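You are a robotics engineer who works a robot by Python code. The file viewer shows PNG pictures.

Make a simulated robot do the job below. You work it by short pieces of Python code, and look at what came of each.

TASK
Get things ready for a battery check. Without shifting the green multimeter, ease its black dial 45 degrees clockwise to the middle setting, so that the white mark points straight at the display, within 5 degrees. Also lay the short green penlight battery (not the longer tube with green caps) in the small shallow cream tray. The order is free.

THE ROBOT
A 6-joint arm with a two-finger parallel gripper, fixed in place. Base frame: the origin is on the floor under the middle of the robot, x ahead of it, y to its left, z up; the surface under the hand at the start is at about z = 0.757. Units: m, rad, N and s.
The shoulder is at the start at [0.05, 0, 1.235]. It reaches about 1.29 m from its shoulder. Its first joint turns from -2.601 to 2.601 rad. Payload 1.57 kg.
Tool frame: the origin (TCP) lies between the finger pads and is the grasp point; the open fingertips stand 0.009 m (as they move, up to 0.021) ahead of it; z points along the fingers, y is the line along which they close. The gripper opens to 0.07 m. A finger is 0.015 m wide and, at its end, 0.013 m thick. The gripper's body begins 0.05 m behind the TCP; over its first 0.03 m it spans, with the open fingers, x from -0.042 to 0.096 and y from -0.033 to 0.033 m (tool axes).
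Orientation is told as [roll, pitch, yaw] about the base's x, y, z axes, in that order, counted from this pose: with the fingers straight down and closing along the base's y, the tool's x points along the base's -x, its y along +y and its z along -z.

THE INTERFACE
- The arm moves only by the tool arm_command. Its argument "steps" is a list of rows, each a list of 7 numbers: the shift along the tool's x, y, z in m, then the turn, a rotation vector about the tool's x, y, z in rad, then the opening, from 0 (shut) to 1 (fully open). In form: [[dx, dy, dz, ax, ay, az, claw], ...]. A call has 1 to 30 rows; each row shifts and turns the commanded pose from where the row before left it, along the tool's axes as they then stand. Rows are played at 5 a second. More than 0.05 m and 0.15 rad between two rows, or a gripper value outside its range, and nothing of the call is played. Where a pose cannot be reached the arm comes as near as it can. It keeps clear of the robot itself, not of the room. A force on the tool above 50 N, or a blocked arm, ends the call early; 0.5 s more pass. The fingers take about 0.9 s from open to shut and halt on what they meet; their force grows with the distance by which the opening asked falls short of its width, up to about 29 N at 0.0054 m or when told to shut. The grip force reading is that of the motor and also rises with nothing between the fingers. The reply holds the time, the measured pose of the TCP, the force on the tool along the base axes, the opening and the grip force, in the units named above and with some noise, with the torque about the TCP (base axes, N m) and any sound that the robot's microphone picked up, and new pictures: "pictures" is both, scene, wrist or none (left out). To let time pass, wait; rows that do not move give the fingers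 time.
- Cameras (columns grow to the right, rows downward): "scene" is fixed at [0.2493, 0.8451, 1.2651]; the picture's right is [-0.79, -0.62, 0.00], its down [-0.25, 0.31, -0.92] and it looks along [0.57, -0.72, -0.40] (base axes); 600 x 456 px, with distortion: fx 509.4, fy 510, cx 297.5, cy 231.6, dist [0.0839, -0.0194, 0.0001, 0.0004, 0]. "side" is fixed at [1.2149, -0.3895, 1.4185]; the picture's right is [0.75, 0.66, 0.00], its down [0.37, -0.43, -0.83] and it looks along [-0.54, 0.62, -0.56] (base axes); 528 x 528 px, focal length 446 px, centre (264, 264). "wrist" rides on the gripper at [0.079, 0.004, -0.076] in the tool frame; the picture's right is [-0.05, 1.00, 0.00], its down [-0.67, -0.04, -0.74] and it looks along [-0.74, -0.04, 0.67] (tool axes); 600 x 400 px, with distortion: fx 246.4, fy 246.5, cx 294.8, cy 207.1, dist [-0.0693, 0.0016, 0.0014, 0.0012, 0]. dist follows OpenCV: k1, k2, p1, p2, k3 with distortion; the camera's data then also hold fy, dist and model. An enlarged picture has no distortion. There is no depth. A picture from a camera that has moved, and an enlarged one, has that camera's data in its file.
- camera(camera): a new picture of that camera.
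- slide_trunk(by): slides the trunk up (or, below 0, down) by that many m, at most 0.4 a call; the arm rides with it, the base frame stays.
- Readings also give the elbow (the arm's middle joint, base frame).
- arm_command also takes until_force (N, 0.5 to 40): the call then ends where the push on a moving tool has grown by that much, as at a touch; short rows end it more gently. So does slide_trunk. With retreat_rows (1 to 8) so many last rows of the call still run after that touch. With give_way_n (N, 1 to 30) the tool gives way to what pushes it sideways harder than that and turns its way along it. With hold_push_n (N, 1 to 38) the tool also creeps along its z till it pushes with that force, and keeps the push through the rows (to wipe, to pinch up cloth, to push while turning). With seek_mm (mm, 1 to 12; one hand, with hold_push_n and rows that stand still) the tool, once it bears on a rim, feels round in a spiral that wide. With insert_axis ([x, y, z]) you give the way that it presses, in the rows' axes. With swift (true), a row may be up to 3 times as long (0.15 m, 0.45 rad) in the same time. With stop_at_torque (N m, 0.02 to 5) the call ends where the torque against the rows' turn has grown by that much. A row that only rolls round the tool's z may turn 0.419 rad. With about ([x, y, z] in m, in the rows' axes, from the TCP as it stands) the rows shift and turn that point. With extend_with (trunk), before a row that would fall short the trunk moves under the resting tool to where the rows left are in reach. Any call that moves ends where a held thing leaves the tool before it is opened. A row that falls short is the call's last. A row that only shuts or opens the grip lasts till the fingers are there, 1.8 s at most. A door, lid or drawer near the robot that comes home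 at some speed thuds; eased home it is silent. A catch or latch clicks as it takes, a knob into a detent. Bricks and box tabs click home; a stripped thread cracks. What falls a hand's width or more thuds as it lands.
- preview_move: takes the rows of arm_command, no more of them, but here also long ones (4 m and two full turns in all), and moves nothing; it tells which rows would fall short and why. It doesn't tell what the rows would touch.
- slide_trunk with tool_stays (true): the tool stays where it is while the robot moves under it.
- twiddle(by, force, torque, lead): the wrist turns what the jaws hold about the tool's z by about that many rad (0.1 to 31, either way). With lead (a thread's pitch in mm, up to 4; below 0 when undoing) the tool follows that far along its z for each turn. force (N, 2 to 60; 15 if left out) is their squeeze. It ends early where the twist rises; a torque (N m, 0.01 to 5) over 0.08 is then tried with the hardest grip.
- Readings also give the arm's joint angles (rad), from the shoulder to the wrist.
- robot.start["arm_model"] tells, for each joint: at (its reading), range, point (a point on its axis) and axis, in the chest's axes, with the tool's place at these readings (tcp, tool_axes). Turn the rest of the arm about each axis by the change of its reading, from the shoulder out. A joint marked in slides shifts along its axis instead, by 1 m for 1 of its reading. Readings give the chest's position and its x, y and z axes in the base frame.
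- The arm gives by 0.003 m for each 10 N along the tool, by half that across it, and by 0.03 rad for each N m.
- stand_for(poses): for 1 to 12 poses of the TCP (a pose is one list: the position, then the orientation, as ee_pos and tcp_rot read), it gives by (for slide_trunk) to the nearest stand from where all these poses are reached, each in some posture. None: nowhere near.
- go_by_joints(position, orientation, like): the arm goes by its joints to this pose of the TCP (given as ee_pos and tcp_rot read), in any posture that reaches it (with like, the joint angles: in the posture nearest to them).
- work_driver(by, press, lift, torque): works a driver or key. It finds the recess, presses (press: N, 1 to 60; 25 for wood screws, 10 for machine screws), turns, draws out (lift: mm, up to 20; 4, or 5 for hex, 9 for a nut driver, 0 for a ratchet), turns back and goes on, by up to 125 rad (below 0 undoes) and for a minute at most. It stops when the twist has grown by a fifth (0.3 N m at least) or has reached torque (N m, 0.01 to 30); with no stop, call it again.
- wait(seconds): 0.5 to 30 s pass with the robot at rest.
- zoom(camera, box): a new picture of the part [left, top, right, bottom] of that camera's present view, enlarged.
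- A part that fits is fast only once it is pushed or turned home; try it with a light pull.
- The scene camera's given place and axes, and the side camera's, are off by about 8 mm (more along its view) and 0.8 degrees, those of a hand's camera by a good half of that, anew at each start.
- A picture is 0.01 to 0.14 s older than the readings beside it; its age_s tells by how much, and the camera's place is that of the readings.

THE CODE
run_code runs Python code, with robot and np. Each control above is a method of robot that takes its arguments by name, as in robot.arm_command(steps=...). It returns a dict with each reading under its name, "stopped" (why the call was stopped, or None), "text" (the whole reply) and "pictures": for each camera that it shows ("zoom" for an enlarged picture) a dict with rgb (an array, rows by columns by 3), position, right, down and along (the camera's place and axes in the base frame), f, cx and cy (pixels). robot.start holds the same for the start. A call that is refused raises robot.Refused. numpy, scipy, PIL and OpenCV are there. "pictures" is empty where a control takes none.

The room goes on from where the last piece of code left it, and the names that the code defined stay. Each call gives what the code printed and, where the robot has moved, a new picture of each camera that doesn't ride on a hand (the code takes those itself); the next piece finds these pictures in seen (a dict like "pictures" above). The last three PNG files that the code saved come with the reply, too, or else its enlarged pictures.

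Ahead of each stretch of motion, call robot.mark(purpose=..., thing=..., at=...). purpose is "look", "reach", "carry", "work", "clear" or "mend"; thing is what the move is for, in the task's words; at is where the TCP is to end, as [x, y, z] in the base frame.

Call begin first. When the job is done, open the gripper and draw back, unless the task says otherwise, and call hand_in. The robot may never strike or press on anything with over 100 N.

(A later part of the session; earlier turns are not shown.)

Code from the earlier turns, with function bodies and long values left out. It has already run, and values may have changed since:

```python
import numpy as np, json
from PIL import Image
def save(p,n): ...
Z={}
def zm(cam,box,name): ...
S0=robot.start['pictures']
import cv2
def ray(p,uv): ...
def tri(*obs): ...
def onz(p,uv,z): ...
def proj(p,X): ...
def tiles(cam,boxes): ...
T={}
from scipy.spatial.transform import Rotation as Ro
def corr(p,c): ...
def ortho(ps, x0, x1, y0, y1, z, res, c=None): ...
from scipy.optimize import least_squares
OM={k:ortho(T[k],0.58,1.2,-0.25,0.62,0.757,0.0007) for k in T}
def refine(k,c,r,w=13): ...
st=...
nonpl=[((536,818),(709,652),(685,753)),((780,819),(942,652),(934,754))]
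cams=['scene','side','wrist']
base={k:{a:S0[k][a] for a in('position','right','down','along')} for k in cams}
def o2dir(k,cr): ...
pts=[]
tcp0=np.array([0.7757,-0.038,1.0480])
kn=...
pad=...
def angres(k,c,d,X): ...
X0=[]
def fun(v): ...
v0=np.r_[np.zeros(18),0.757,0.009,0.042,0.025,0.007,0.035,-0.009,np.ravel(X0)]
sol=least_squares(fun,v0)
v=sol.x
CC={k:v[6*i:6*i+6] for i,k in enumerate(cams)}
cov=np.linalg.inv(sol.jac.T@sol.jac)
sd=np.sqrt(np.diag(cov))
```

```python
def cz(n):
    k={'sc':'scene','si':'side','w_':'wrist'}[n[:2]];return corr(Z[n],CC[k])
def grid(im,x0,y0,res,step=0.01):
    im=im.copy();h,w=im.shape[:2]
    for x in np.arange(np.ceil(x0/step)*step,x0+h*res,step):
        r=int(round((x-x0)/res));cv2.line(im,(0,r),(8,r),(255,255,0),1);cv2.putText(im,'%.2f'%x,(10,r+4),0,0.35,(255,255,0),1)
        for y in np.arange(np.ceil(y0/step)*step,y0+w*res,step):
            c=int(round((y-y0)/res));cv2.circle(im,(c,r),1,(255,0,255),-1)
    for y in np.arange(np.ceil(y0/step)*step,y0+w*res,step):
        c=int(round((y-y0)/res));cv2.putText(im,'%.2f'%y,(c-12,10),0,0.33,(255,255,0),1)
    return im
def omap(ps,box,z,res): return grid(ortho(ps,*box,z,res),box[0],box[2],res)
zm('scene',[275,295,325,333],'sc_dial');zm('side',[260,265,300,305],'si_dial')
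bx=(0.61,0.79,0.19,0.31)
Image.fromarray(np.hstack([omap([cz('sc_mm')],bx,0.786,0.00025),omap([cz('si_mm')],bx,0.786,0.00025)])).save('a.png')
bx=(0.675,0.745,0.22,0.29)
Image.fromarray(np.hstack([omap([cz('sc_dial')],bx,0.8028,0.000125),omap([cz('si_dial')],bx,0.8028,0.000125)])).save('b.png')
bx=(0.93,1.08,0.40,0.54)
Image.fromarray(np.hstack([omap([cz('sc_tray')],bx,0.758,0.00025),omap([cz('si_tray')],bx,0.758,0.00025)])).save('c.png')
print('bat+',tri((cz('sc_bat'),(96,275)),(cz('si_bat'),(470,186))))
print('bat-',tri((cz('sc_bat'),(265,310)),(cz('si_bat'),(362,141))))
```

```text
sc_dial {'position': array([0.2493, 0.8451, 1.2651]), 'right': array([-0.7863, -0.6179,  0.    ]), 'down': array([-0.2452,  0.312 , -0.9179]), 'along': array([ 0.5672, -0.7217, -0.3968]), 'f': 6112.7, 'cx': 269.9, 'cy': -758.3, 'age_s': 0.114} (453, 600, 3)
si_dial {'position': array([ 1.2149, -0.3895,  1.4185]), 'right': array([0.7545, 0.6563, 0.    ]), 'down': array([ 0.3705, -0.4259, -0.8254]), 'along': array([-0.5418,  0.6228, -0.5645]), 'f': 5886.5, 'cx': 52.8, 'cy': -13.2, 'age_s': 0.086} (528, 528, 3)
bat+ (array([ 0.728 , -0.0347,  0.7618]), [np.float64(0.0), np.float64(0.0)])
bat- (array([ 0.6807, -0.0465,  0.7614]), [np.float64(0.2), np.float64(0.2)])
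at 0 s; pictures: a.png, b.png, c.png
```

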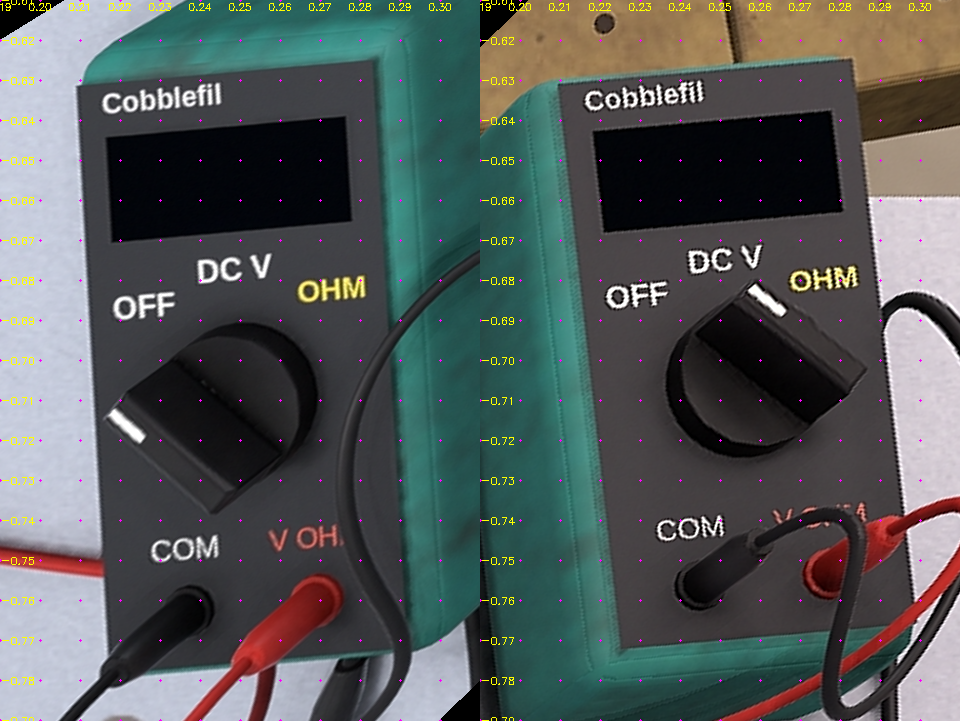

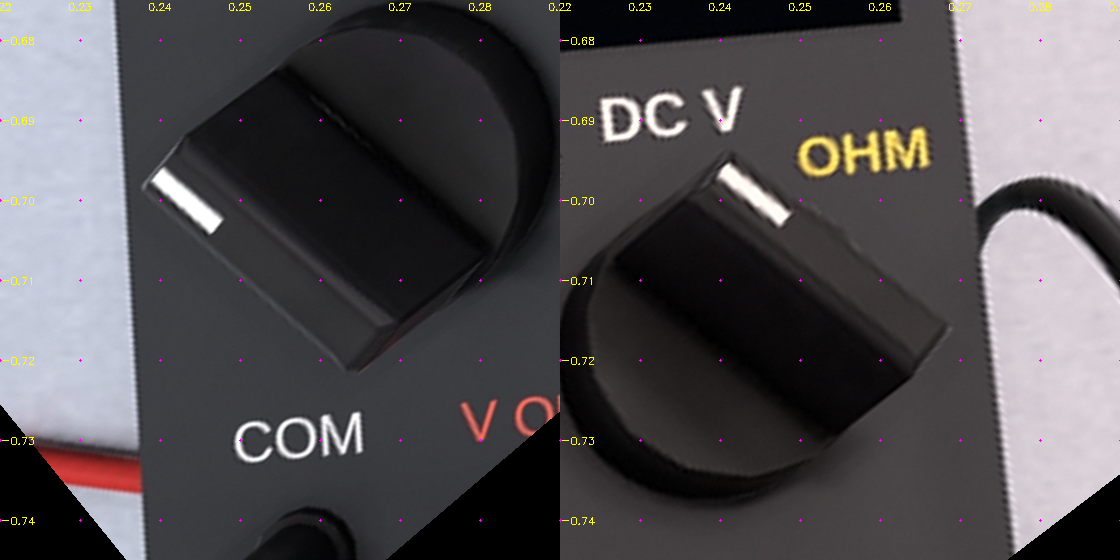

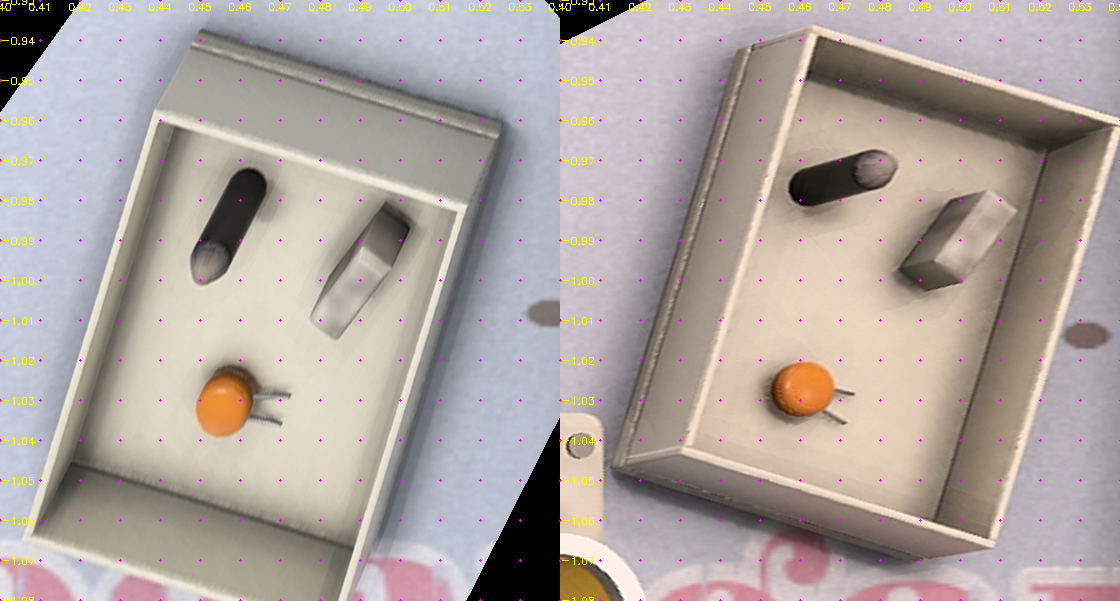

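```python
a,b=cz('sc_tray'),cz('si_tray')
for n,p,q in [('captop',(368,217),(173,225)),('orange',(287,180),(296,311)),('leg1',(233,198),(330,310)),('leg2',(239,209),(313,299)),('x1',(228,243),(268,230)),('x2',(260,241),(248,236)),('x3',(217,290),(236,194)),('x4',(251,286),(216,199)),('floor',(374,113),(303,392)),('floorb',(118,186),(425,306))]:
    print(n,tri((a,p),(b,q)))
# finger base pivot
o,d=ray(cz('sc_g'),(229,193))
for x in (0.008,0.011,0.014): print(o+d*((tcp0[0]-x-o[0])/d[0])-tcp0)
def rect(c,ang,l,w):
    e=np.array([np.cos(ang),np.sin(ang)]);n=np.array([-e[1],e[0]]);return np.array([c+s*l/2*e+t*w/2*n for s,t in((1,1),(-1,1),(-1,-1),(1,-1))])
tc=np.array([1.0052,0.4697]);ta=np.radians(-17.0);tu=np.array([np.cos(ta),np.sin(ta)]);tv=np.array([-tu[1],tu[0]])
th=np.linspace(0,2*np.pi,24,endpoint=False);cir=np.c_[np.cos(th),np.sin(th)]
def edge(P,n=6): return np.vstack([P[i]+(P[(i+1)%4]-P[i])*np.linspace(0,1,n,endpoint=False)[:,None] for i in range(4)])
obs=np.vstack([np.array([0.9765,0.462])+0.0043*cir,np.array([1.0282,0.459])+0.0073*cir,edge(rect(np.array([0.9925,0.4935]),np.radians(-33),0.019,0.008)),np.linspace([1.028,0.465],[1.028,0.473],4),np.linspace([1.033,0.465],[1.0355,0.471],4)])
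def clear(c,ang,l,w):
    e=np.array([np.cos(ang),np.sin(ang)]);n=np.array([-e[1],e[0]]);q=obs-c
    dx=np.abs(q@e)-l/2;dy=np.abs(q@n)-w/2
    d=np.hypot(np.maximum(dx,0),np.maximum(dy,0))+np.minimum(np.maximum(dx,dy),0)
    P=rect(c,ang,l,w)-tc
    return min(d.min(),(0.052-np.abs(P@tu)).min(),(0.0375-np.abs(P@tv)).min())
res=[]
for ang in np.radians(np.arange(-20,160,4)):
    e=np.array([np.cos(ang),np.sin(ang)])
    for u in np.arange(-0.04,0.045,0.001):
        for vv in np.arange(-0.03,0.031,0.001):
            c=tc+u*tu+vv*tv;cb=clear(c,ang,0.051,0.0145)
            if cb<0.002: continue
            for off in np.arange(-0.015,0.016,0.003):
                cf=clear(c+off*e,ang,0.015,0.0145+0.026+0.004)
                res.append((min(cb,cf),cb,cf,np.degrees(ang),u,vv,off))
res=np.array(res);res=res[np.argsort(-res[:,0])]
print(res[:12])
for off in np.arange(-0.015,0.016,0.003): print(res[np.abs(res[:,6]-off)<1e-6][0])
```

```text
captop (array([0.9765, 0.4615, 0.7716]), [np.float64(0.1), np.float64(0.1)])
orange (array([1.0275, 0.4575, 0.7613]), [np.float64(0.1), np.float64(0.1)])
leg1 (array([1.0357, 0.4703, 0.7582]), [np.float64(0.2), np.float64(0.2)])
leg2 (array([1.0287, 0.4723, 0.7583]), [np.float64(0.0), np.float64(0.0)])
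x1 (array([1.0027, 0.4894, 0.7664]), [np.float64(0.1), np.float64(0.1)])
x2 (array([0.9982, 0.4825, 0.7653]), [np.float64(0.1), np.float64(0.1)])
x3 (array([0.9846, 0.5032, 0.7659]), [np.float64(0.2), np.float64(0.2)])
x4 (array([0.9799, 0.4959, 0.7653]), [np.float64(0.2), np.float64(0.2)])
floor (array([1.0457, 0.4187, 0.759 ]), [np.float64(0.9), np.float64(0.9)])
floorb (array([1.0619, 0.4906, 0.7619]), [np.float64(0.2), np.float64(0.2)])
[-0.008   0.0172  0.0516]
[-0.011   0.0222  0.0526]
[-0.014   0.0272  0.0535]
[[  0.0059   0.0059   0.0068 148.      -0.015    0.      -0.015 ]
 [  0.0059   0.0061   0.0059 148.      -0.016    0.      -0.015 ]
 [  0.0057   0.0057   0.0079 144.      -0.015   -0.001   -0.015 ]
 [  0.0057   0.0057   0.0078 148.      -0.014    0.      -0.015 ]
 [  0.0057   0.0057   0.0063 152.      -0.014    0.      -0.015 ]
 [  0.0056   0.0056   0.008  148.      -0.014   -0.001   -0.015 ]
 [  0.0056   0.0056   0.0058 144.      -0.017    0.      -0.015 ]
 [  0.0055   0.0055   0.0069 144.      -0.014   -0.001   -0.015 ]
 [  0.0055   0.0055   0.006  144.      -0.014   -0.001   -0.012 ]
 [  0.0055   0.0055   0.0059 156.      -0.013    0.      -0.015 ]
 [  0.0054   0.0054   0.0071 144.      -0.016   -0.001   -0.015 ]
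 [  0.0053   0.0059   0.0053 152.      -0.015    0.      -0.015 ]]
[  0.0059   0.0059   0.0068 148.      -0.015    0.      -0.015 ]
[  0.0055   0.0055   0.006  144.      -0.014   -0.001   -0.012 ]
[  0.0045   0.0045   0.005  136.      -0.011   -0.005   -0.009 ]
[  0.0044   0.0046   0.0044 132.      -0.008   -0.007   -0.006 ]
[  0.0045   0.0047   0.0045 132.      -0.005   -0.008   -0.003 ]
[  0.0046   0.005    0.0046 132.      -0.002   -0.01    -0.    ]
[  0.0044   0.0048   0.0044 132.       0.      -0.011    0.003 ]
[  0.0047   0.005    0.0047 132.       0.003   -0.013    0.006 ]
[  0.0042   0.0042   0.005  132.       0.006   -0.014    0.009 ]
[  0.0039   0.0039   0.0045 136.       0.007   -0.015    0.012 ]
[  0.0045   0.0045   0.0054 -20.      -0.012    0.       0.015 ]
at 0 s; pictures: none, as the robot has not moved
```

```python
obs=np.vstack([np.array([0.9765,0.4615])+0.0046*cir,np.array([1.0275,0.4578])+0.0073*cir,edge(rect(np.array([0.9914,0.4928]),np.radians(-37),0.023,0.0085)),np.linspace([1.028,0.465],[1.0287,0.4725],4),np.linspace([1.033,0.465],[1.0357,0.4705],4)])
res=[]
for ang in np.radians(np.arange(-90,90,3)):
    e=np.array([np.cos(ang),np.sin(ang)])
    for u in np.arange(-0.04,0.045,0.001):
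        for vv in np.arange(-0.03,0.031,0.001):
            c=tc+u*tu+vv*tv;cb=clear(c,ang,0.051,0.0145)
            if cb<0.003: continue
            for off in np.arange(-0.015,0.016,0.003):
                cf=clear(c+off*e,ang,0.015,0.0145+0.026+0.005)
                res.append((min(cb,cf),cb,cf,np.degrees(ang),u,vv,off))
res=np.array(res);res=res[np.argsort(-res[:,0])]
for off in np.arange(-0.015,0.016,0.003):
    m=res[np.abs(res[:,6]-off)<1e-6]
    if len(m): print(m[0])
def drawplan(ps,c,ang,off,z=0.759,bx=(0.93,1.08,0.40,0.54),res_=0.00025):
    im=omap(ps,bx,z,res_);e=np.array([np.cos(ang),np.sin(ang)])
    for P,col in((rect(c,ang,0.051,0.0145),(0,200,0)),(rect(c+off*e,ang,0.015,0.0455),(255,0,0))):
        q=np.c_[(P[:,1]-bx[2])/res_,(P[:,0]-bx[0])/res_].round().astype(np.int32);cv2.polylines(im,[q],True,col,1)
    for o_ in obs: cv2.circle(im,(int((o_[1]-bx[2])/res_),int((o_[0]-bx[0])/res_)),1,(0,0,255),-1)
    return im
m1=res[0];m2=res[np.abs(res[:,6])<1e-6][0]
Image.fromarray(np.hstack([drawplan([cz('si_tray')],tc+m[4]*tu+m[5]*tv,np.radians(m[3]),m[6]) for m in(m1,m2)])).save('a.png')
print(robot.stand_for(poses=[[0.704,-0.04,0.778,0,0,0.244],[1.0,0.47,0.781,0,0,-0.7],[0.7075,0.2533,0.81,0,0,0.87],[0.7075,0.2533,0.81,0,0,0.08]])['text'])
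```

```text
[ 0.0042  0.0045  0.0042 42.      0.004   0.003  -0.015 ]
[ 0.0038  0.0038  0.0043 42.      0.003   0.     -0.012 ]
[ 0.0037  0.0037  0.0037 42.      0.001  -0.003  -0.009 ]
[ 0.0038  0.0038  0.0041 42.      0.     -0.005  -0.006 ]
[  0.0037   0.0037   0.004  -51.       0.001   -0.012   -0.003 ]
[  0.0037   0.0037   0.0041 -48.      -0.002   -0.01    -0.    ]
[  0.0036   0.0038   0.0036 -48.      -0.004   -0.009    0.003 ]
[  0.0037   0.0038   0.0037 -45.      -0.009   -0.007    0.006 ]
[  0.0039   0.0039   0.004  -42.      -0.012   -0.005    0.009 ]
[  0.0051   0.0052   0.0051 -36.      -0.014   -0.002    0.012 ]
[  0.0052   0.0052   0.0067 -36.      -0.014   -0.002    0.015 ]
by: None
at 0 s; pictures: scene, side, a.png
```

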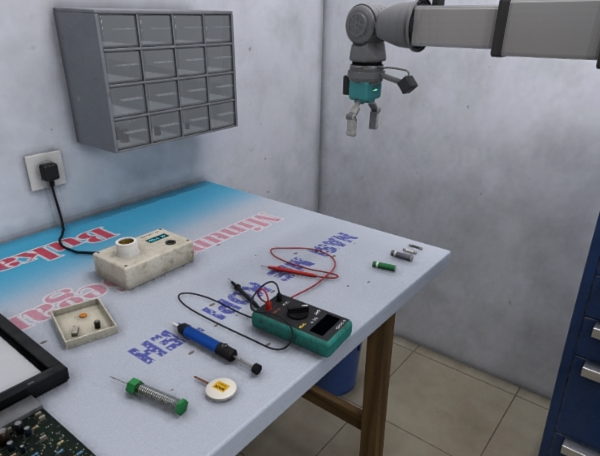

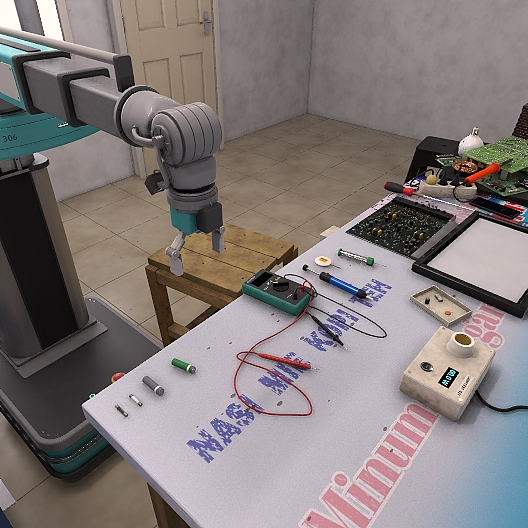

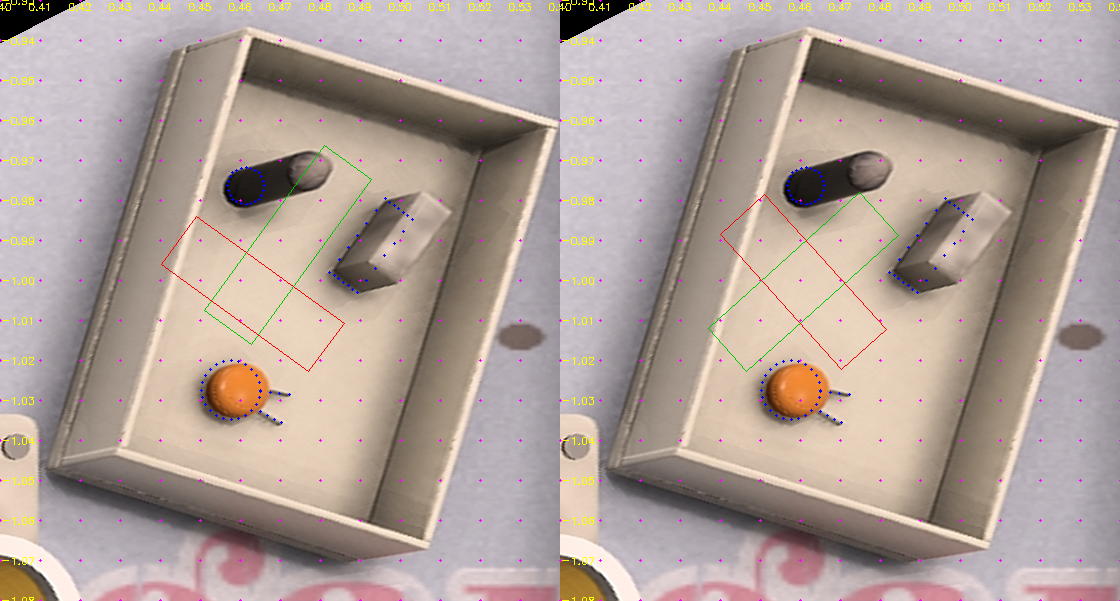

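```python
R0=np.diag([-1.,1,-1])
def Rt(rpy): return Ro.from_euler('xyz',rpy).as_matrix()@R0
state={'r':robot.start}
def show(r):
    state['r']=r
    print({k:r[k] for k in('clock','ee_pos','tcp_rot','wrist_force','ft_torque','finger_gap','grip_force','stopped') if k in r})
    for l in r['text'].split('\n'):
        if not l.startswith(('clock','ee_pos','tcp_rot','wrist_force','ft_torque','finger_gap','grip_force','elbow','chest','trunk')): print('  ',l)
    return r
def rows_to(xy,yaw,g0,g1,n=None,p0=None,yaw0=None,vmax=0.04,wmax=0.13):
    r=state['r'];p0=np.array(r['ee_pos'][:2]) if p0 is None else np.array(p0);y0=r['tcp_rot'][2] if yaw0 is None else yaw0
    d=np.array(xy)-p0;dy=yaw-y0
    if n is None: n=max(2,int(np.ceil(max(np.linalg.norm(d)/vmax,abs(dy)/wmax)*1.5)))
    t=np.linspace(0,1,n+1);s=3*t**2-2*t**3;rows=[]
    for i in range(n):
        R=Rt([0,0,y0+dy*s[i]]);ds=s[i+1]-s[i];sh=R.T@np.r_[d*ds,0]
        rows.append([float(sh[0]),float(sh[1]),0.,0.,0.,float(-dy*ds),float(g0+(g1-g0)*t[i+1])])
    return rows
print(robot.preview_move(steps=rows_to([1.004,0.463],np.radians(-36),0.5,0.5))['text'])
bp,bm=np.array([0.728,-0.0347]),np.array([0.6807,-0.0465])
be=(bp-bm)/np.linalg.norm(bp-bm);byaw=np.arctan2(be[1],be[0]);gp=(bp+bm)/2+0.013*be
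print(gp,byaw)
robot.mark(purpose='reach',thing='short green penlight battery',at=[float(gp[0]),float(gp[1]),0.779])
show(robot.arm_command(steps=rows_to(gp,byaw,1.0,0.5,n=5)))
show(robot.slide_trunk(by=-0.228))
W1=robot.camera(camera='wrist')['pictures']['wrist']
Image.fromarray(W1['rgb']).resize((1200,800),Image.LANCZOS).save('w.png')
```

```text
every row is in reach
[ 0.717  -0.0375] 0.244481150730101
{'clock': 1.5, 'ee_pos': [0.7165, -0.0374, 1.0495], 'tcp_rot': [-0.002, -0.002, 0.246], 'wrist_force': [0.2, -1.1, 1.2], 'ft_torque': [-0.02, -0.02, 0.0], 'finger_gap': 0.0348, 'grip_force': 0.1, 'stopped': None}
   joint angles: [0.056, 0.0, 0.093, 0.093, 0.0, -1.569, -0.302]
   joints allow a turn about the tool's z of: [3.316, -2.618]
{'clock': 4.6, 'ee_pos': [0.716, -0.0385, 0.822], 'tcp_rot': [-0.001, -0.002, 0.245], 'wrist_force': [1.1, -0.6, 0.1], 'ft_torque': [-0.04, -0.03, -0.02], 'finger_gap': 0.0348, 'grip_force': 0.1, 'stopped': None}
   joint angles: [0.058, 0.0, 0.094, 0.094, 0.0, -1.569, -0.302]
at 5 s; pictures: scene, side, w.png
```

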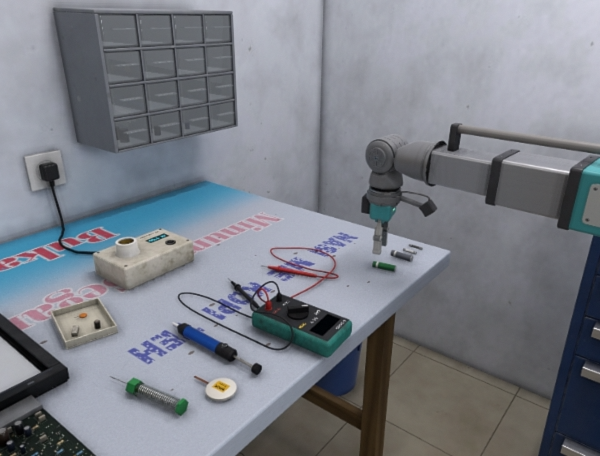

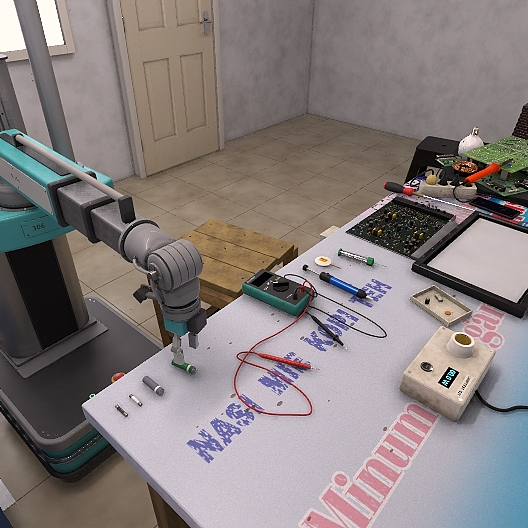

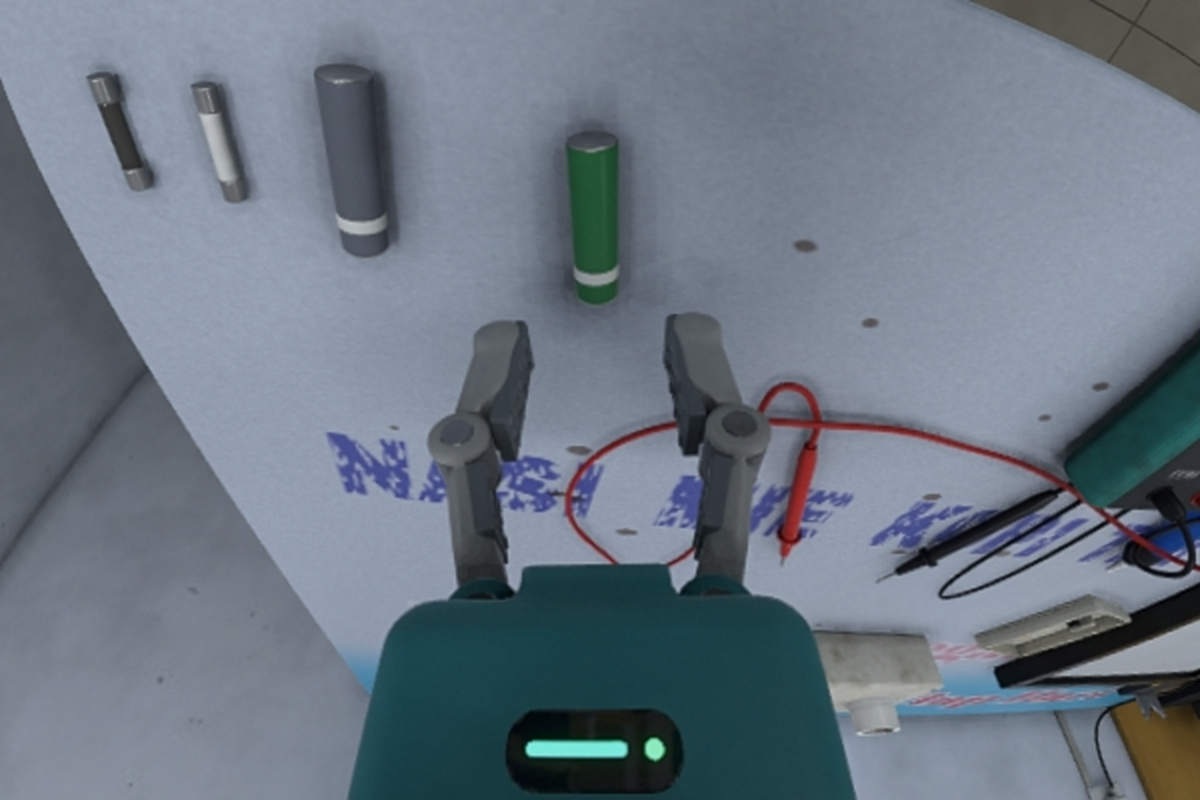

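```python
def wcorr(p,r=None):
    r=r or state['r'];D=Ro.from_euler('xyz',r['tcp_rot']).as_matrix();c=CC['wrist']
    return corr(p,np.r_[D@c[:3],D@c[3:]])
def cz(n):
    if n[:2]=='w_': return wcorr(Z[n])
    return corr(Z[n],CC[{'sc':'scene','si':'side'}[n[:2]]])
def overlay(p,P,col=(255,0,0),im=None,r=2):
    im=np.ascontiguousarray(p['rgb']).copy() if im is None else im
    for X in P:
        u=proj(p,X);cv2.circle(im,(int(round(u[0])),int(round(u[1]))),r,col,-1)
    return im
zm('wrist',[220,55,400,245],'w_b');zm('scene',[355,220,420,280],'sc_b');zm('side',[155,325,215,385],'si_b')
XS=v[25:].reshape(-1,3)
w=wcorr(W1)
for uv,i in(((805,245),0),((870,323),1),((579,450),2),((626,532),3),((1100,386),13),((1044,418),14),((931,496),5)):
    print(i,onz(w,(uv[0]/2-0.25,uv[1]/2-0.25),0.755)-XS[i],proj(w,XS[i])*2+0.5,uv)
def fingers(r,gap=None,tip=None):
    gap=r['finger_gap'] if gap is None else gap;R=Rt(r['tcp_rot']);t=np.array(r['ee_pos'])
    ky=gap/2+0.0109;ext=np.sqrt(0.035**2-(ky-0.02)**2)-0.0238
    P=[t+R@[sx*0.009,sy*ky,-0.0284+ext] for sx in(1,-1) for sy in(1,-1)]+[t+R@[sx*0.0076,sy*(gap/2+0.0005),0.0085+ext] for sx in(1,-1) for sy in(1,-1)]
    return P
P=fingers(state['r'])+[np.r_[bp,0.7618],np.r_[bm,0.7614]]
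for n,f_ in(('w_b','a'),('sc_b','b'),('si_b','c')): Image.fromarray(overlay(cz(n),P)).save(f_+'.png')
```

```text
w_b {'position': array([ 0.6377, -0.0528,  0.8974]), 'right': array([-0.1895,  0.9819, -0.0009]), 'down': array([0.6538, 0.1268, 0.746 ]), 'along': array([ 0.7326,  0.1408, -0.666 ]), 'f': 494.2, 'cx': 268.1, 'cy': 318.8, 'age_s': 0.026} (396, 600, 3)
sc_b {'position': array([0.2493, 0.8451, 1.2651]), 'right': array([-0.7863, -0.6179,  0.    ]), 'down': array([-0.2452,  0.312 , -0.9179]), 'along': array([ 0.5672, -0.7217, -0.3968]), 'f': 3860.7, 'cx': -379.2, 'cy': 87.3, 'age_s': 0.107} (453, 600, 3)
si_b {'position': array([ 1.2149, -0.3895,  1.4185]), 'right': array([0.7545, 0.6563, 0.    ]), 'down': array([ 0.3705, -0.4259, -0.8254]), 'along': array([-0.5418,  0.6228, -0.5645]), 'f': 3924.4, 'cx': 959.2, 'cy': -536.8, 'age_s': 0.079} (528, 528, 3)
0 [-0.0007 -0.0006 -0.    ] [805.7414 247.1105] (805, 245)
1 [-0.0002 -0.0003  0.    ] [870.2859 323.5668] (870, 323)
2 [-0.0007 -0.0012 -0.    ] [581.2842 451.1285] (579, 450)
3 [-0.0006 -0.0014 -0.    ] [628.0544 532.6535] (626, 532)
13 [-0.0002 -0.0003 -0.    ] [1100.0969  386.374 ] (1100, 386)
14 [ 0.0002 -0.0001 -0.    ] [1044.4991  417.6863] (1044, 418)
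5 [-0.0011 -0.0016  0.    ] [932.0823 497.2163] (931, 496)
at 5 s; pictures: a.png, b.png, c.png
```

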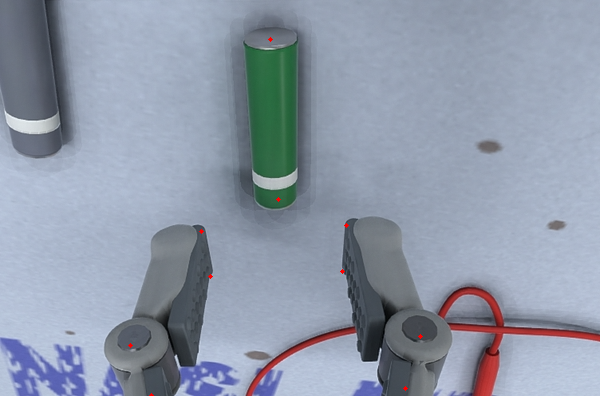

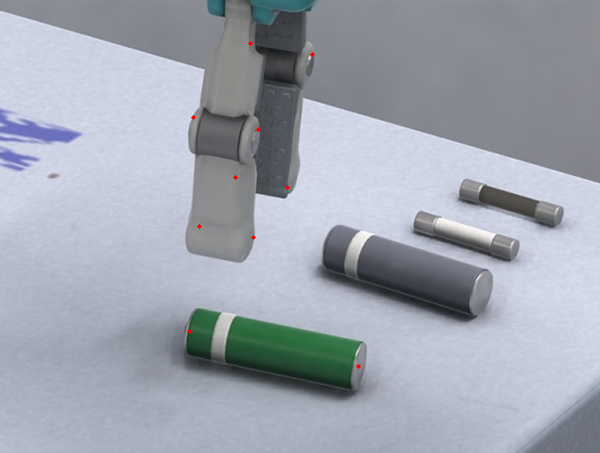

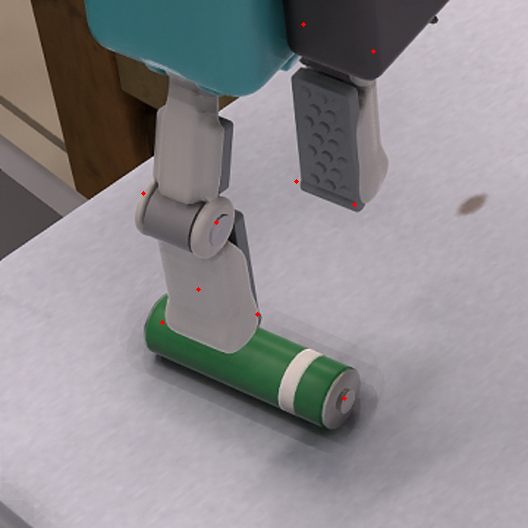

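```python
show(robot.slide_trunk(by=-0.042,until_force=8))
show(robot.arm_command(steps=[[0,0,0,0,0,0,0.25],[0,0,0,0,0,0,0.13]]))
zm('wrist',[220,100,400,280],'w_b');zm('scene',[355,225,420,280],'sc_b');zm('side',[155,330,215,385],'si_b')
```

```text
{'clock': 7.6, 'ee_pos': [0.7162, -0.0384, 0.7796], 'tcp_rot': [-0.001, -0.002, 0.245], 'wrist_force': [-0.7, 0.1, 0.6], 'ft_torque': [0.0, 0.01, -0.02], 'finger_gap': 0.0348, 'grip_force': 0.0, 'stopped': None}
   joint angles: [0.058, 0.0, 0.093, 0.093, 0.0, -1.569, -0.302]
{'clock': 9.3, 'ee_pos': [0.7163, -0.0383, 0.7797], 'tcp_rot': [-0.001, -0.002, 0.245], 'wrist_force': [0.3, 0.4, 0.3], 'ft_torque': [0.01, 0.0, -0.02], 'finger_gap': 0.0135, 'grip_force': 16.9, 'stopped': None}
   mean force: [0.08, 0.09, 0.2]
   joint angles: [0.058, 0.0, 0.093, 0.093, 0.0, -1.569, -0.302]
   joints allow a turn about the tool's z of: [3.316, -2.618]
w_b {'position': array([ 0.6374, -0.0531,  0.8557]), 'right': array([-0.1907,  0.9816, -0.0005]), 'down': array([0.654 , 0.1274, 0.7457]), 'along': array([ 0.7321,  0.1419, -0.6663]), 'f': 529.1, 'cx': 266.1, 'cy': 236.5, 'age_s': 0.02} (396, 600, 3)
sc_b {'position': array([0.2493, 0.8451, 1.2651]), 'right': array([-0.7863, -0.6179,  0.    ]), 'down': array([-0.2452,  0.312 , -0.9179]), 'along': array([ 0.5672, -0.7217, -0.3968]), 'f': 4207.0, 'cx': -440.2, 'cy': 54.6, 'age_s': 0.1} (453, 600, 3)
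si_b {'position': array([ 1.2149, -0.3895,  1.4185]), 'right': array([0.7545, 0.6563, 0.    ]), 'down': array([ 0.3705, -0.4259, -0.8254]), 'along': array([-0.5418,  0.6228, -0.5645]), 'f': 3924.4, 'cx': 959.2, 'cy': -558.8, 'age_s': 0.072} (528, 528, 3)
at 9 s; pictures: scene, side, w_b.png, sc_b.png, si_b.png
```

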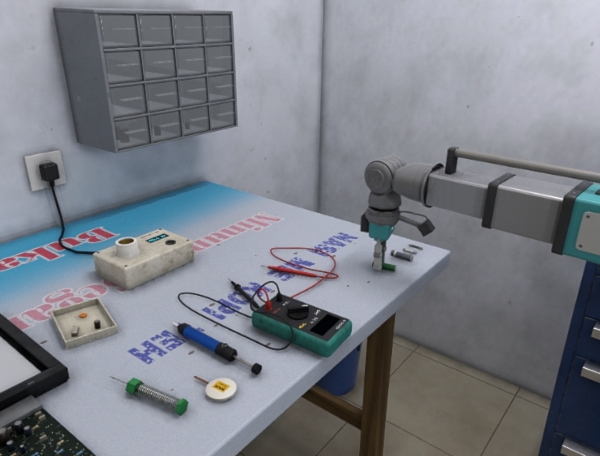

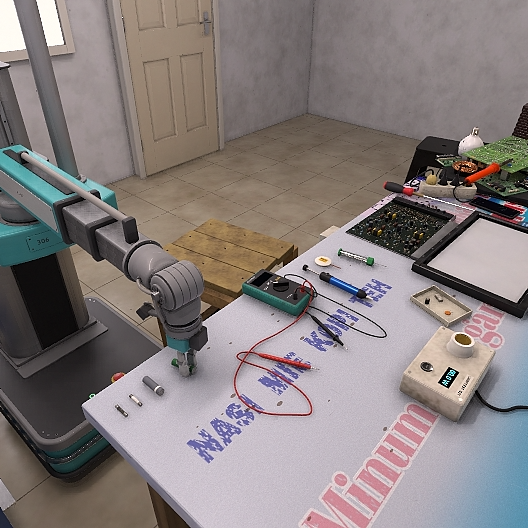

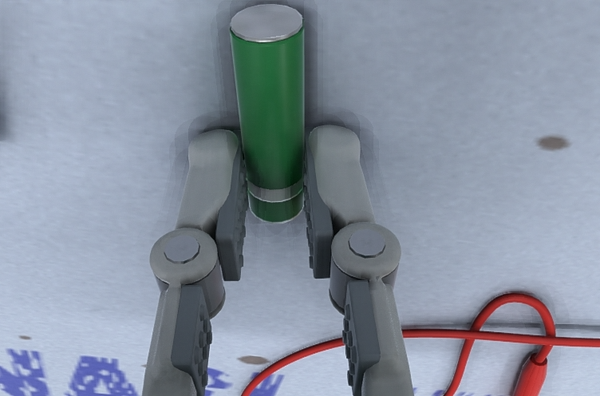

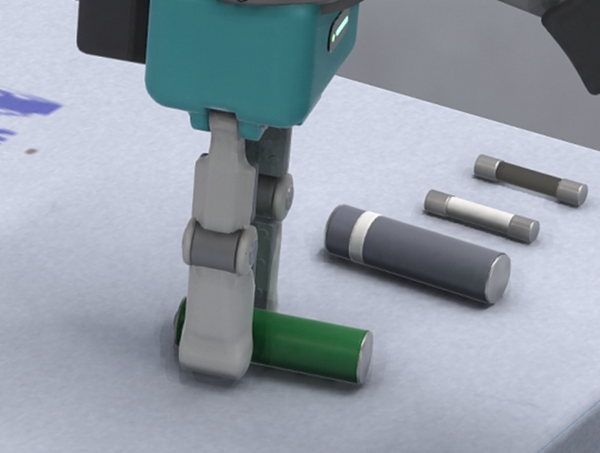

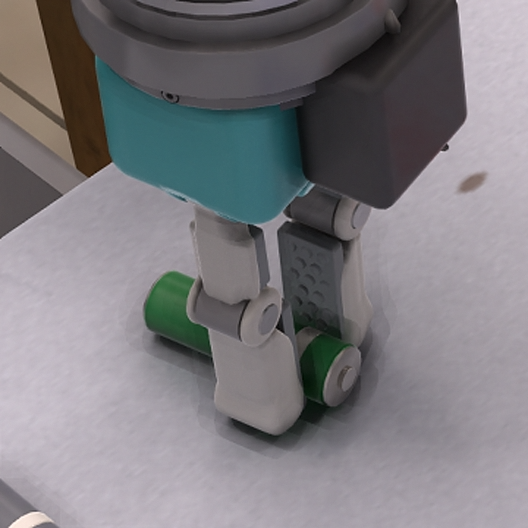

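```python
zgrip=state['r']['ee_pos'][2];Wg=Z['w_b']
pa=np.radians(-36);pe=np.array([np.cos(pa),np.sin(pa)]);pc=tc-0.014*tu-0.002*tv;pt=pc+0.0122*pe;print(pt)
robot.mark(purpose='carry',thing='short green penlight battery',at=[float(pt[0]),float(pt[1]),0.783])
r=show(robot.slide_trunk(by=0.08))
if r['finger_gap']>0.012 and not r['stopped']:
    r=show(robot.arm_command(steps=rows_to(pt,pa,0.13,0.13,vmax=0.045)))
    if not r['stopped']: show(robot.slide_trunk(by=-0.045))
zm('wrist',[190,60,410,290],'w_t');zm('scene',[45,275,125,355],'sc_t');zm('side',[400,260,480,340],'si_t')
```

```text
[1.0011 0.4647]
{'clock': 10.8, 'ee_pos': [0.7163, -0.0376, 0.8596], 'tcp_rot': [-0.001, -0.002, 0.245], 'wrist_force': [0.4, 0.8, 0.2], 'ft_torque': [0.03, -0.01, 0.02], 'finger_gap': 0.0135, 'grip_force': 17.3, 'stopped': None}
   joint angles: [0.056, 0.0, 0.093, 0.093, 0.0, -1.569, -0.302]
{'clock': 15.5, 'ee_pos': [1.0009, 0.464, 0.8583], 'tcp_rot': [-0.004, 0.0, -0.629], 'wrist_force': [-0.4, -0.6, -0.7], 'ft_torque': [-0.01, 0.04, 0.0], 'finger_gap': 0.0135, 'grip_force': 17.3, 'stopped': None}
   joint angles: [-0.454, 0.0, 0.29, 0.29, -0.002, -1.573, 1.08]
   joints allow a turn about the tool's z of: [1.92, -4.014]
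{'clock': 16.6, 'ee_pos': [1.001, 0.4635, 0.8135], 'tcp_rot': [-0.004, 0.0, -0.629], 'wrist_force': [-0.5, 0.7, 0.6], 'ft_torque': [0.04, 0.01, 0.01], 'finger_gap': 0.0135, 'grip_force': 17.7, 'stopped': None}
   joint angles: [-0.454, 0.0, 0.29, 0.29, -0.002, -1.573, 1.08]
w_t {'position': array([0.9404, 0.5138, 0.8899]), 'right': array([ 0.6281,  0.7781, -0.0026]), 'down': array([ 0.5209, -0.418 ,  0.7442]), 'along': array([ 0.578 , -0.4688, -0.6679]), 'f': 408.9, 'cx': 291.0, 'cy': 255.2, 'age_s': 0.023} (396, 600, 3)
sc_t {'position': array([0.2493, 0.8451, 1.2651]), 'right': array([-0.7863, -0.6179,  0.    ]), 'down': array([-0.2452,  0.312 , -0.9179]), 'along': array([ 0.5672, -0.7217, -0.3968]), 'f': 2919.2, 'cx': 1497.8, 'cy': -243.8, 'age_s': 0.103} (453, 600, 3)
si_t {'position': array([ 1.2149, -0.3895,  1.4185]), 'right': array([0.7545, 0.6563, 0.    ]), 'down': array([ 0.3705, -0.4259, -0.8254]), 'along': array([-0.5418,  0.6228, -0.5645]), 'f': 2943.3, 'cx': -897.6, 'cy': 26.4, 'age_s': 0.075} (528, 528, 3)
at 17 s; pictures: scene, side, w_t.png, sc_t.png, si_t.png
```

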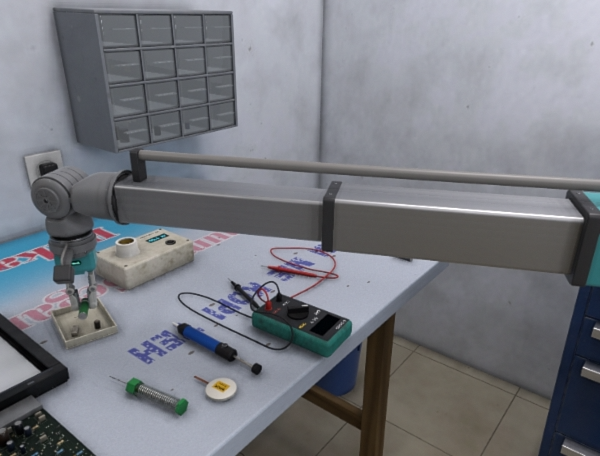

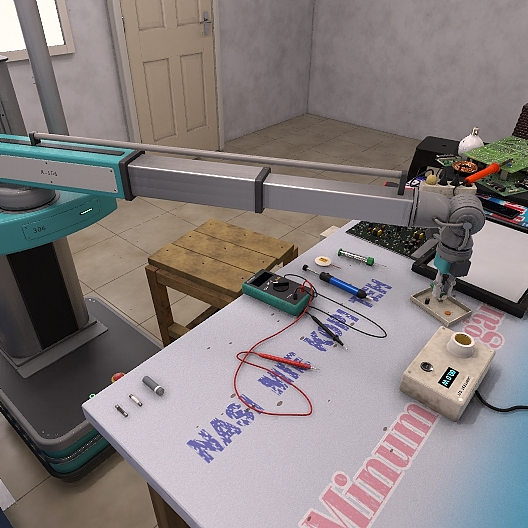

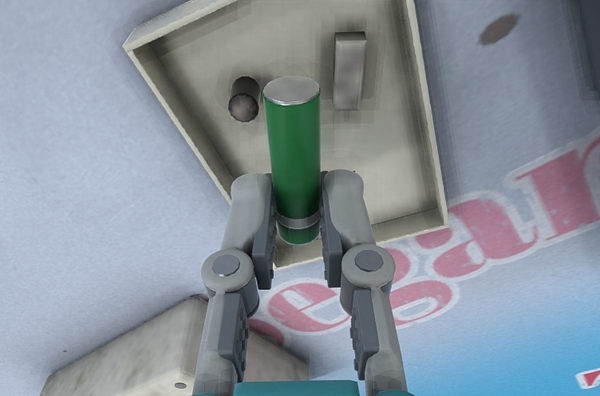

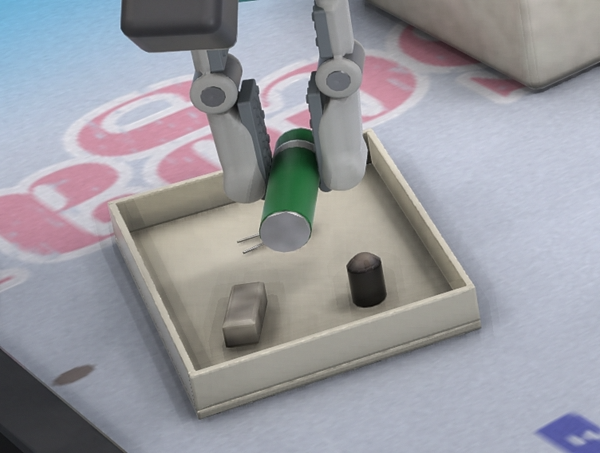

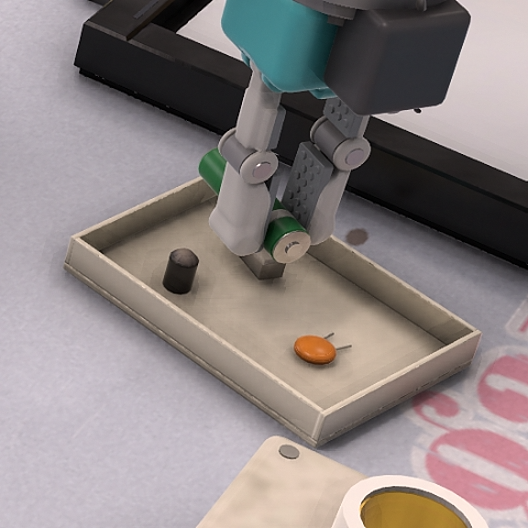

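```python
w,a,b=cz('w_t'),cz('sc_t'),cz('si_t')
print('minus',tri((w,(291,90)),(a,(286,231))))
print('captop',tri((w,(243,108)),(a,(364,260)),(b,(183,256))))
print('corner',tri((w,(124,47)),(a,(475,287)),(b,(72,237))))
print('corner',tri((w,(447,228)),(a,(110,203)),(b,(480,332))))
r=state['r'];R=Rt(r['tcp_rot']);t=np.array(r['ee_pos'])
for n,p,uv in(('kn+',a,(212,96)),('kn-',a,(337,81))):
    pass
print('knL',tri((w,(226,265)),(a,(337,81))),'knR',tri((w,(367,261)),(a,(212,96))))
Pm=t+R@[0.0365,0,0.0180];Pp=t+R@[-0.0125,0,0.0180]
print(Pm,Pp)
P=fingers(r)+[Pm,Pp]
Image.fromarray(overlay(a,P)).save('a.png');Image.fromarray(overlay(b,P)).save('b.png')
e=-R[:2,0];ang=np.arctan2(e[1],e[0]);c=(Pm+Pp)[:2]/2
print(clear(c,ang,0.051,0.0145),clear(t[:2],ang,0.015,0.0455))
Image.fromarray(np.hstack([drawplan([w],c,ang,0.012,z=0.758),drawplan([a],c,ang,0.012,z=0.758)])).save('c.png')
```

```text
minus (array([0.9734, 0.4844, 0.7947]), [np.float64(0.5), np.float64(0.5)])
captop (array([0.9768, 0.4612, 0.7716]), [np.float64(0.4), np.float64(0.3), np.float64(0.3)])
corner (array([0.942 , 0.447 , 0.7697]), [np.float64(0.7), np.float64(0.7), np.float64(0.4)])
corner (array([1.0695, 0.4907, 0.7701]), [np.float64(1.1), np.float64(1.1), np.float64(0.4)])
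knL (array([0.9844, 0.4556, 0.8286]), [np.float64(1.0), np.float64(1.0)]) knR (array([1.0095, 0.4809, 0.825 ]), [np.float64(0.8), np.float64(0.8)])
[0.9714 0.4849 0.7955] [1.0111 0.4561 0.7955]
0.004135003386884366 0.005931314060566439
at 17 s; pictures: a.png, b.png, c.png
```

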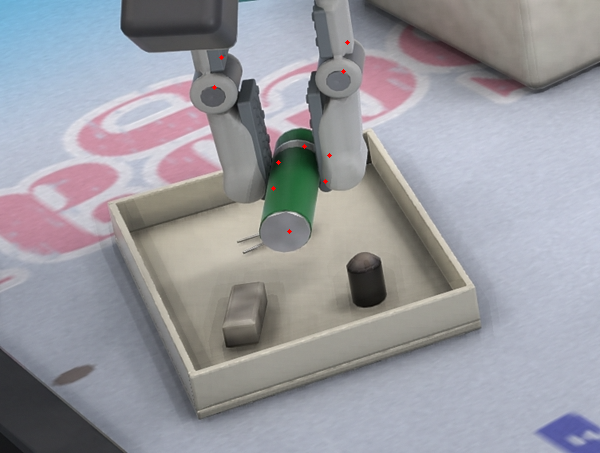

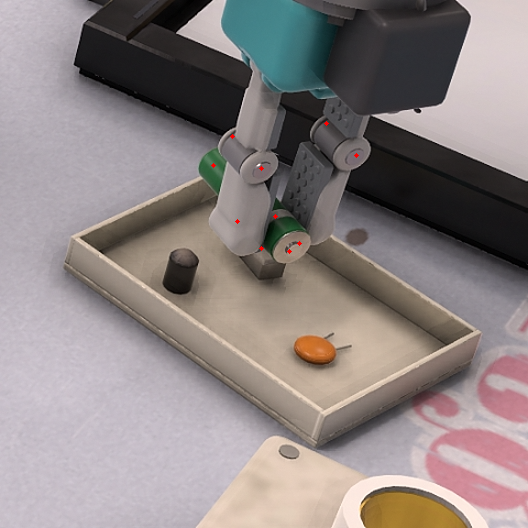

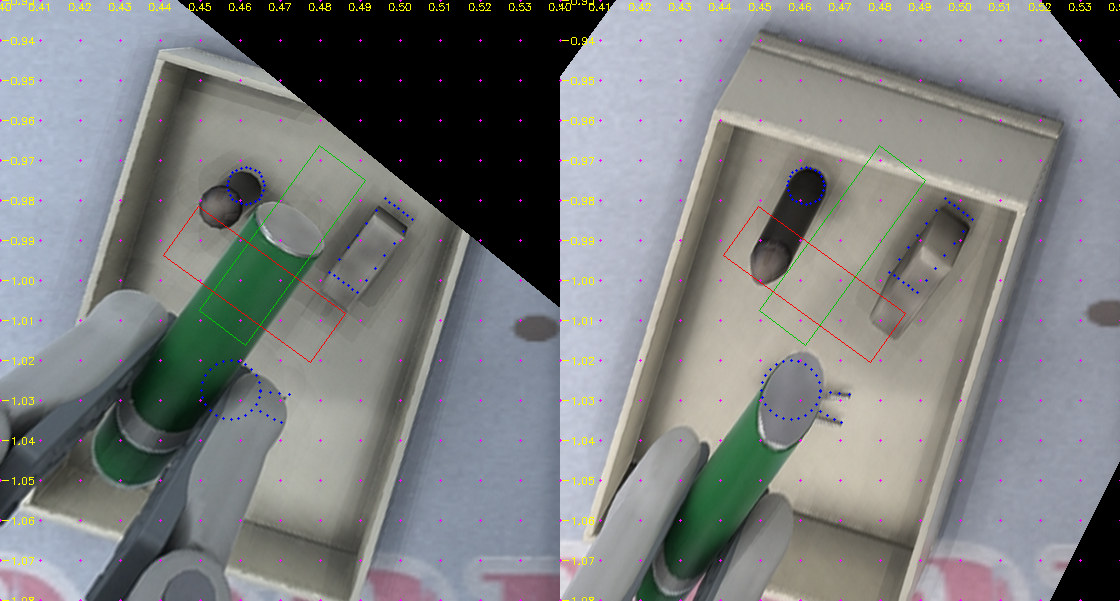

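```python
show(robot.slide_trunk(by=-0.031,until_force=3))
zm('wrist',[190,60,410,290],'w_t');zm('scene',[45,285,125,355],'sc_t');zm('side',[400,265,480,340],'si_t')
w,a,b=cz('w_t'),cz('sc_t'),cz('si_t')
```

```text
{'clock': 19.1, 'ee_pos': [1.0006, 0.4637, 0.7815], 'tcp_rot': [-0.004, 0.0, -0.629], 'wrist_force': [-0.9, -0.3, 0.1], 'ft_torque': [0.03, 0.02, 0.0], 'finger_gap': 0.0135, 'grip_force': 17.5, 'stopped': None}
   joint angles: [-0.454, 0.0, 0.29, 0.29, -0.002, -1.573, 1.08]
w_t {'position': array([0.9387, 0.5138, 0.858 ]), 'right': array([ 0.6288,  0.7776, -0.0018]), 'down': array([ 0.519 , -0.418 ,  0.7457]), 'along': array([ 0.579 , -0.4698, -0.6663]), 'f': 408.9, 'cx': 291.0, 'cy': 255.2, 'age_s': 0.041} (396, 600, 3)
sc_t {'position': array([0.2493, 0.8451, 1.2651]), 'right': array([-0.7863, -0.6179,  0.    ]), 'down': array([-0.2452,  0.312 , -0.9179]), 'along': array([ 0.5672, -0.7217, -0.3968]), 'f': 3330.3, 'cx': 1666.3, 'cy': -342.0, 'age_s': 0.089} (453, 600, 3)
si_t {'position': array([ 1.2149, -0.3895,  1.4185]), 'right': array([0.7545, 0.6563, 0.    ]), 'down': array([ 0.3705, -0.4259, -0.8254]), 'along': array([-0.5418,  0.6228, -0.5645]), 'f': 2943.3, 'cx': -897.6, 'cy': 9.9, 'age_s': 0.061} (528, 528, 3)
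at 19 s; pictures: scene, side, w_t.png, sc_t.png, si_t.png
```

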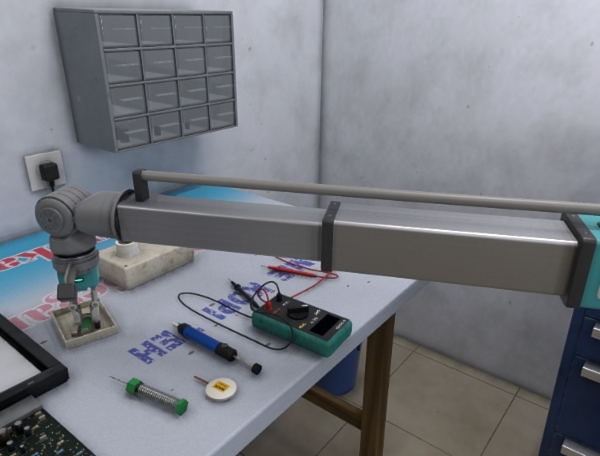

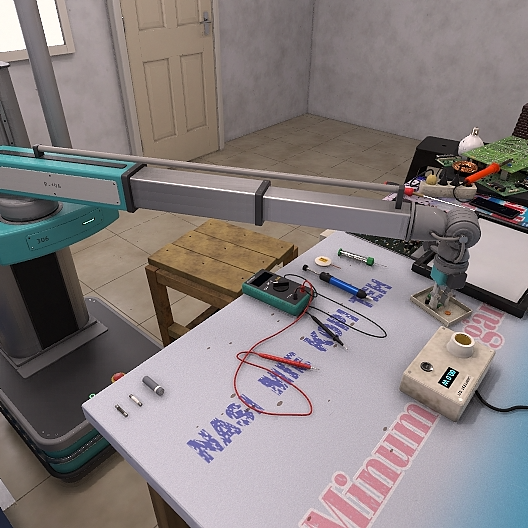

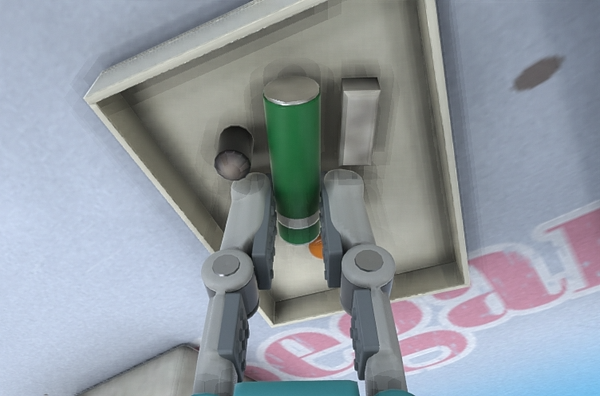

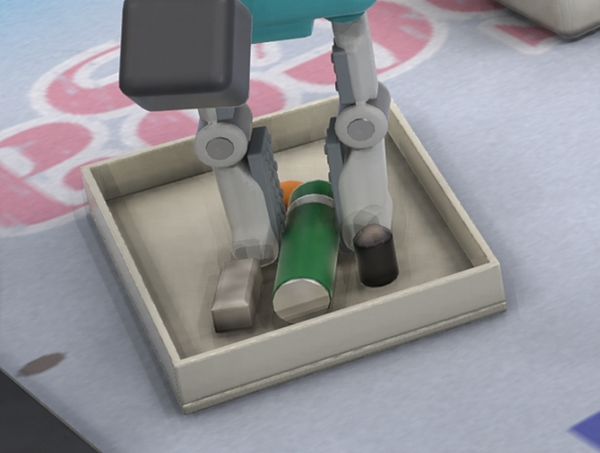

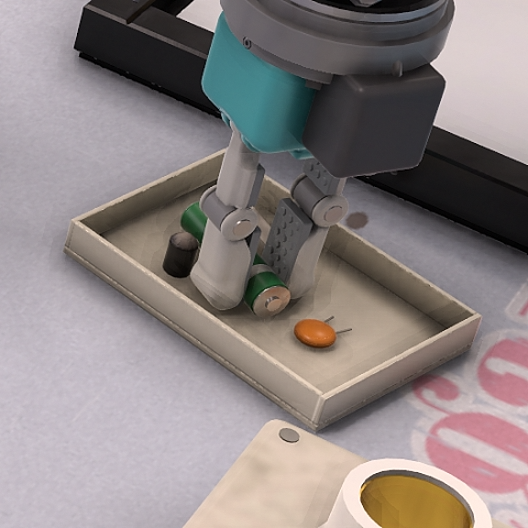

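```python
print('minus',tri((w,(291,90)),(a,(302,299))))
print('capbase',tri((w,(236,141)),(a,(377,274)),(b,(178,267))))
print('crystal base corner', tri((w,(341,78)),(a,(252,326))),tri((w,(377,78)),(a,(215,332))))
r=state['r'];R=Rt(r['tcp_rot']);t=np.array(r['ee_pos'])
Pp=t+R@[-0.0135,0,0.0180];print(Pp,proj(b,Pp),proj(b,Pp+[0,0,0.001]))
```

```text
minus (array([0.9706, 0.4857, 0.7666]), [np.float64(0.7), np.float64(0.7)])
capbase (array([0.9763, 0.4617, 0.759 ]), [np.float64(1.5), np.float64(0.8), np.float64(0.8)])
crystal base corner (array([0.9788, 0.4955, 0.7599]), [np.float64(1.0), np.float64(1.0)]) (array([0.985 , 0.5024, 0.7589]), [np.float64(0.9), np.float64(0.9)])
[1.0115 0.4557 0.7635] [267.8821 307.8358] [268.5588 305.6074]
at 19 s; pictures: none, as the robot has not moved
```

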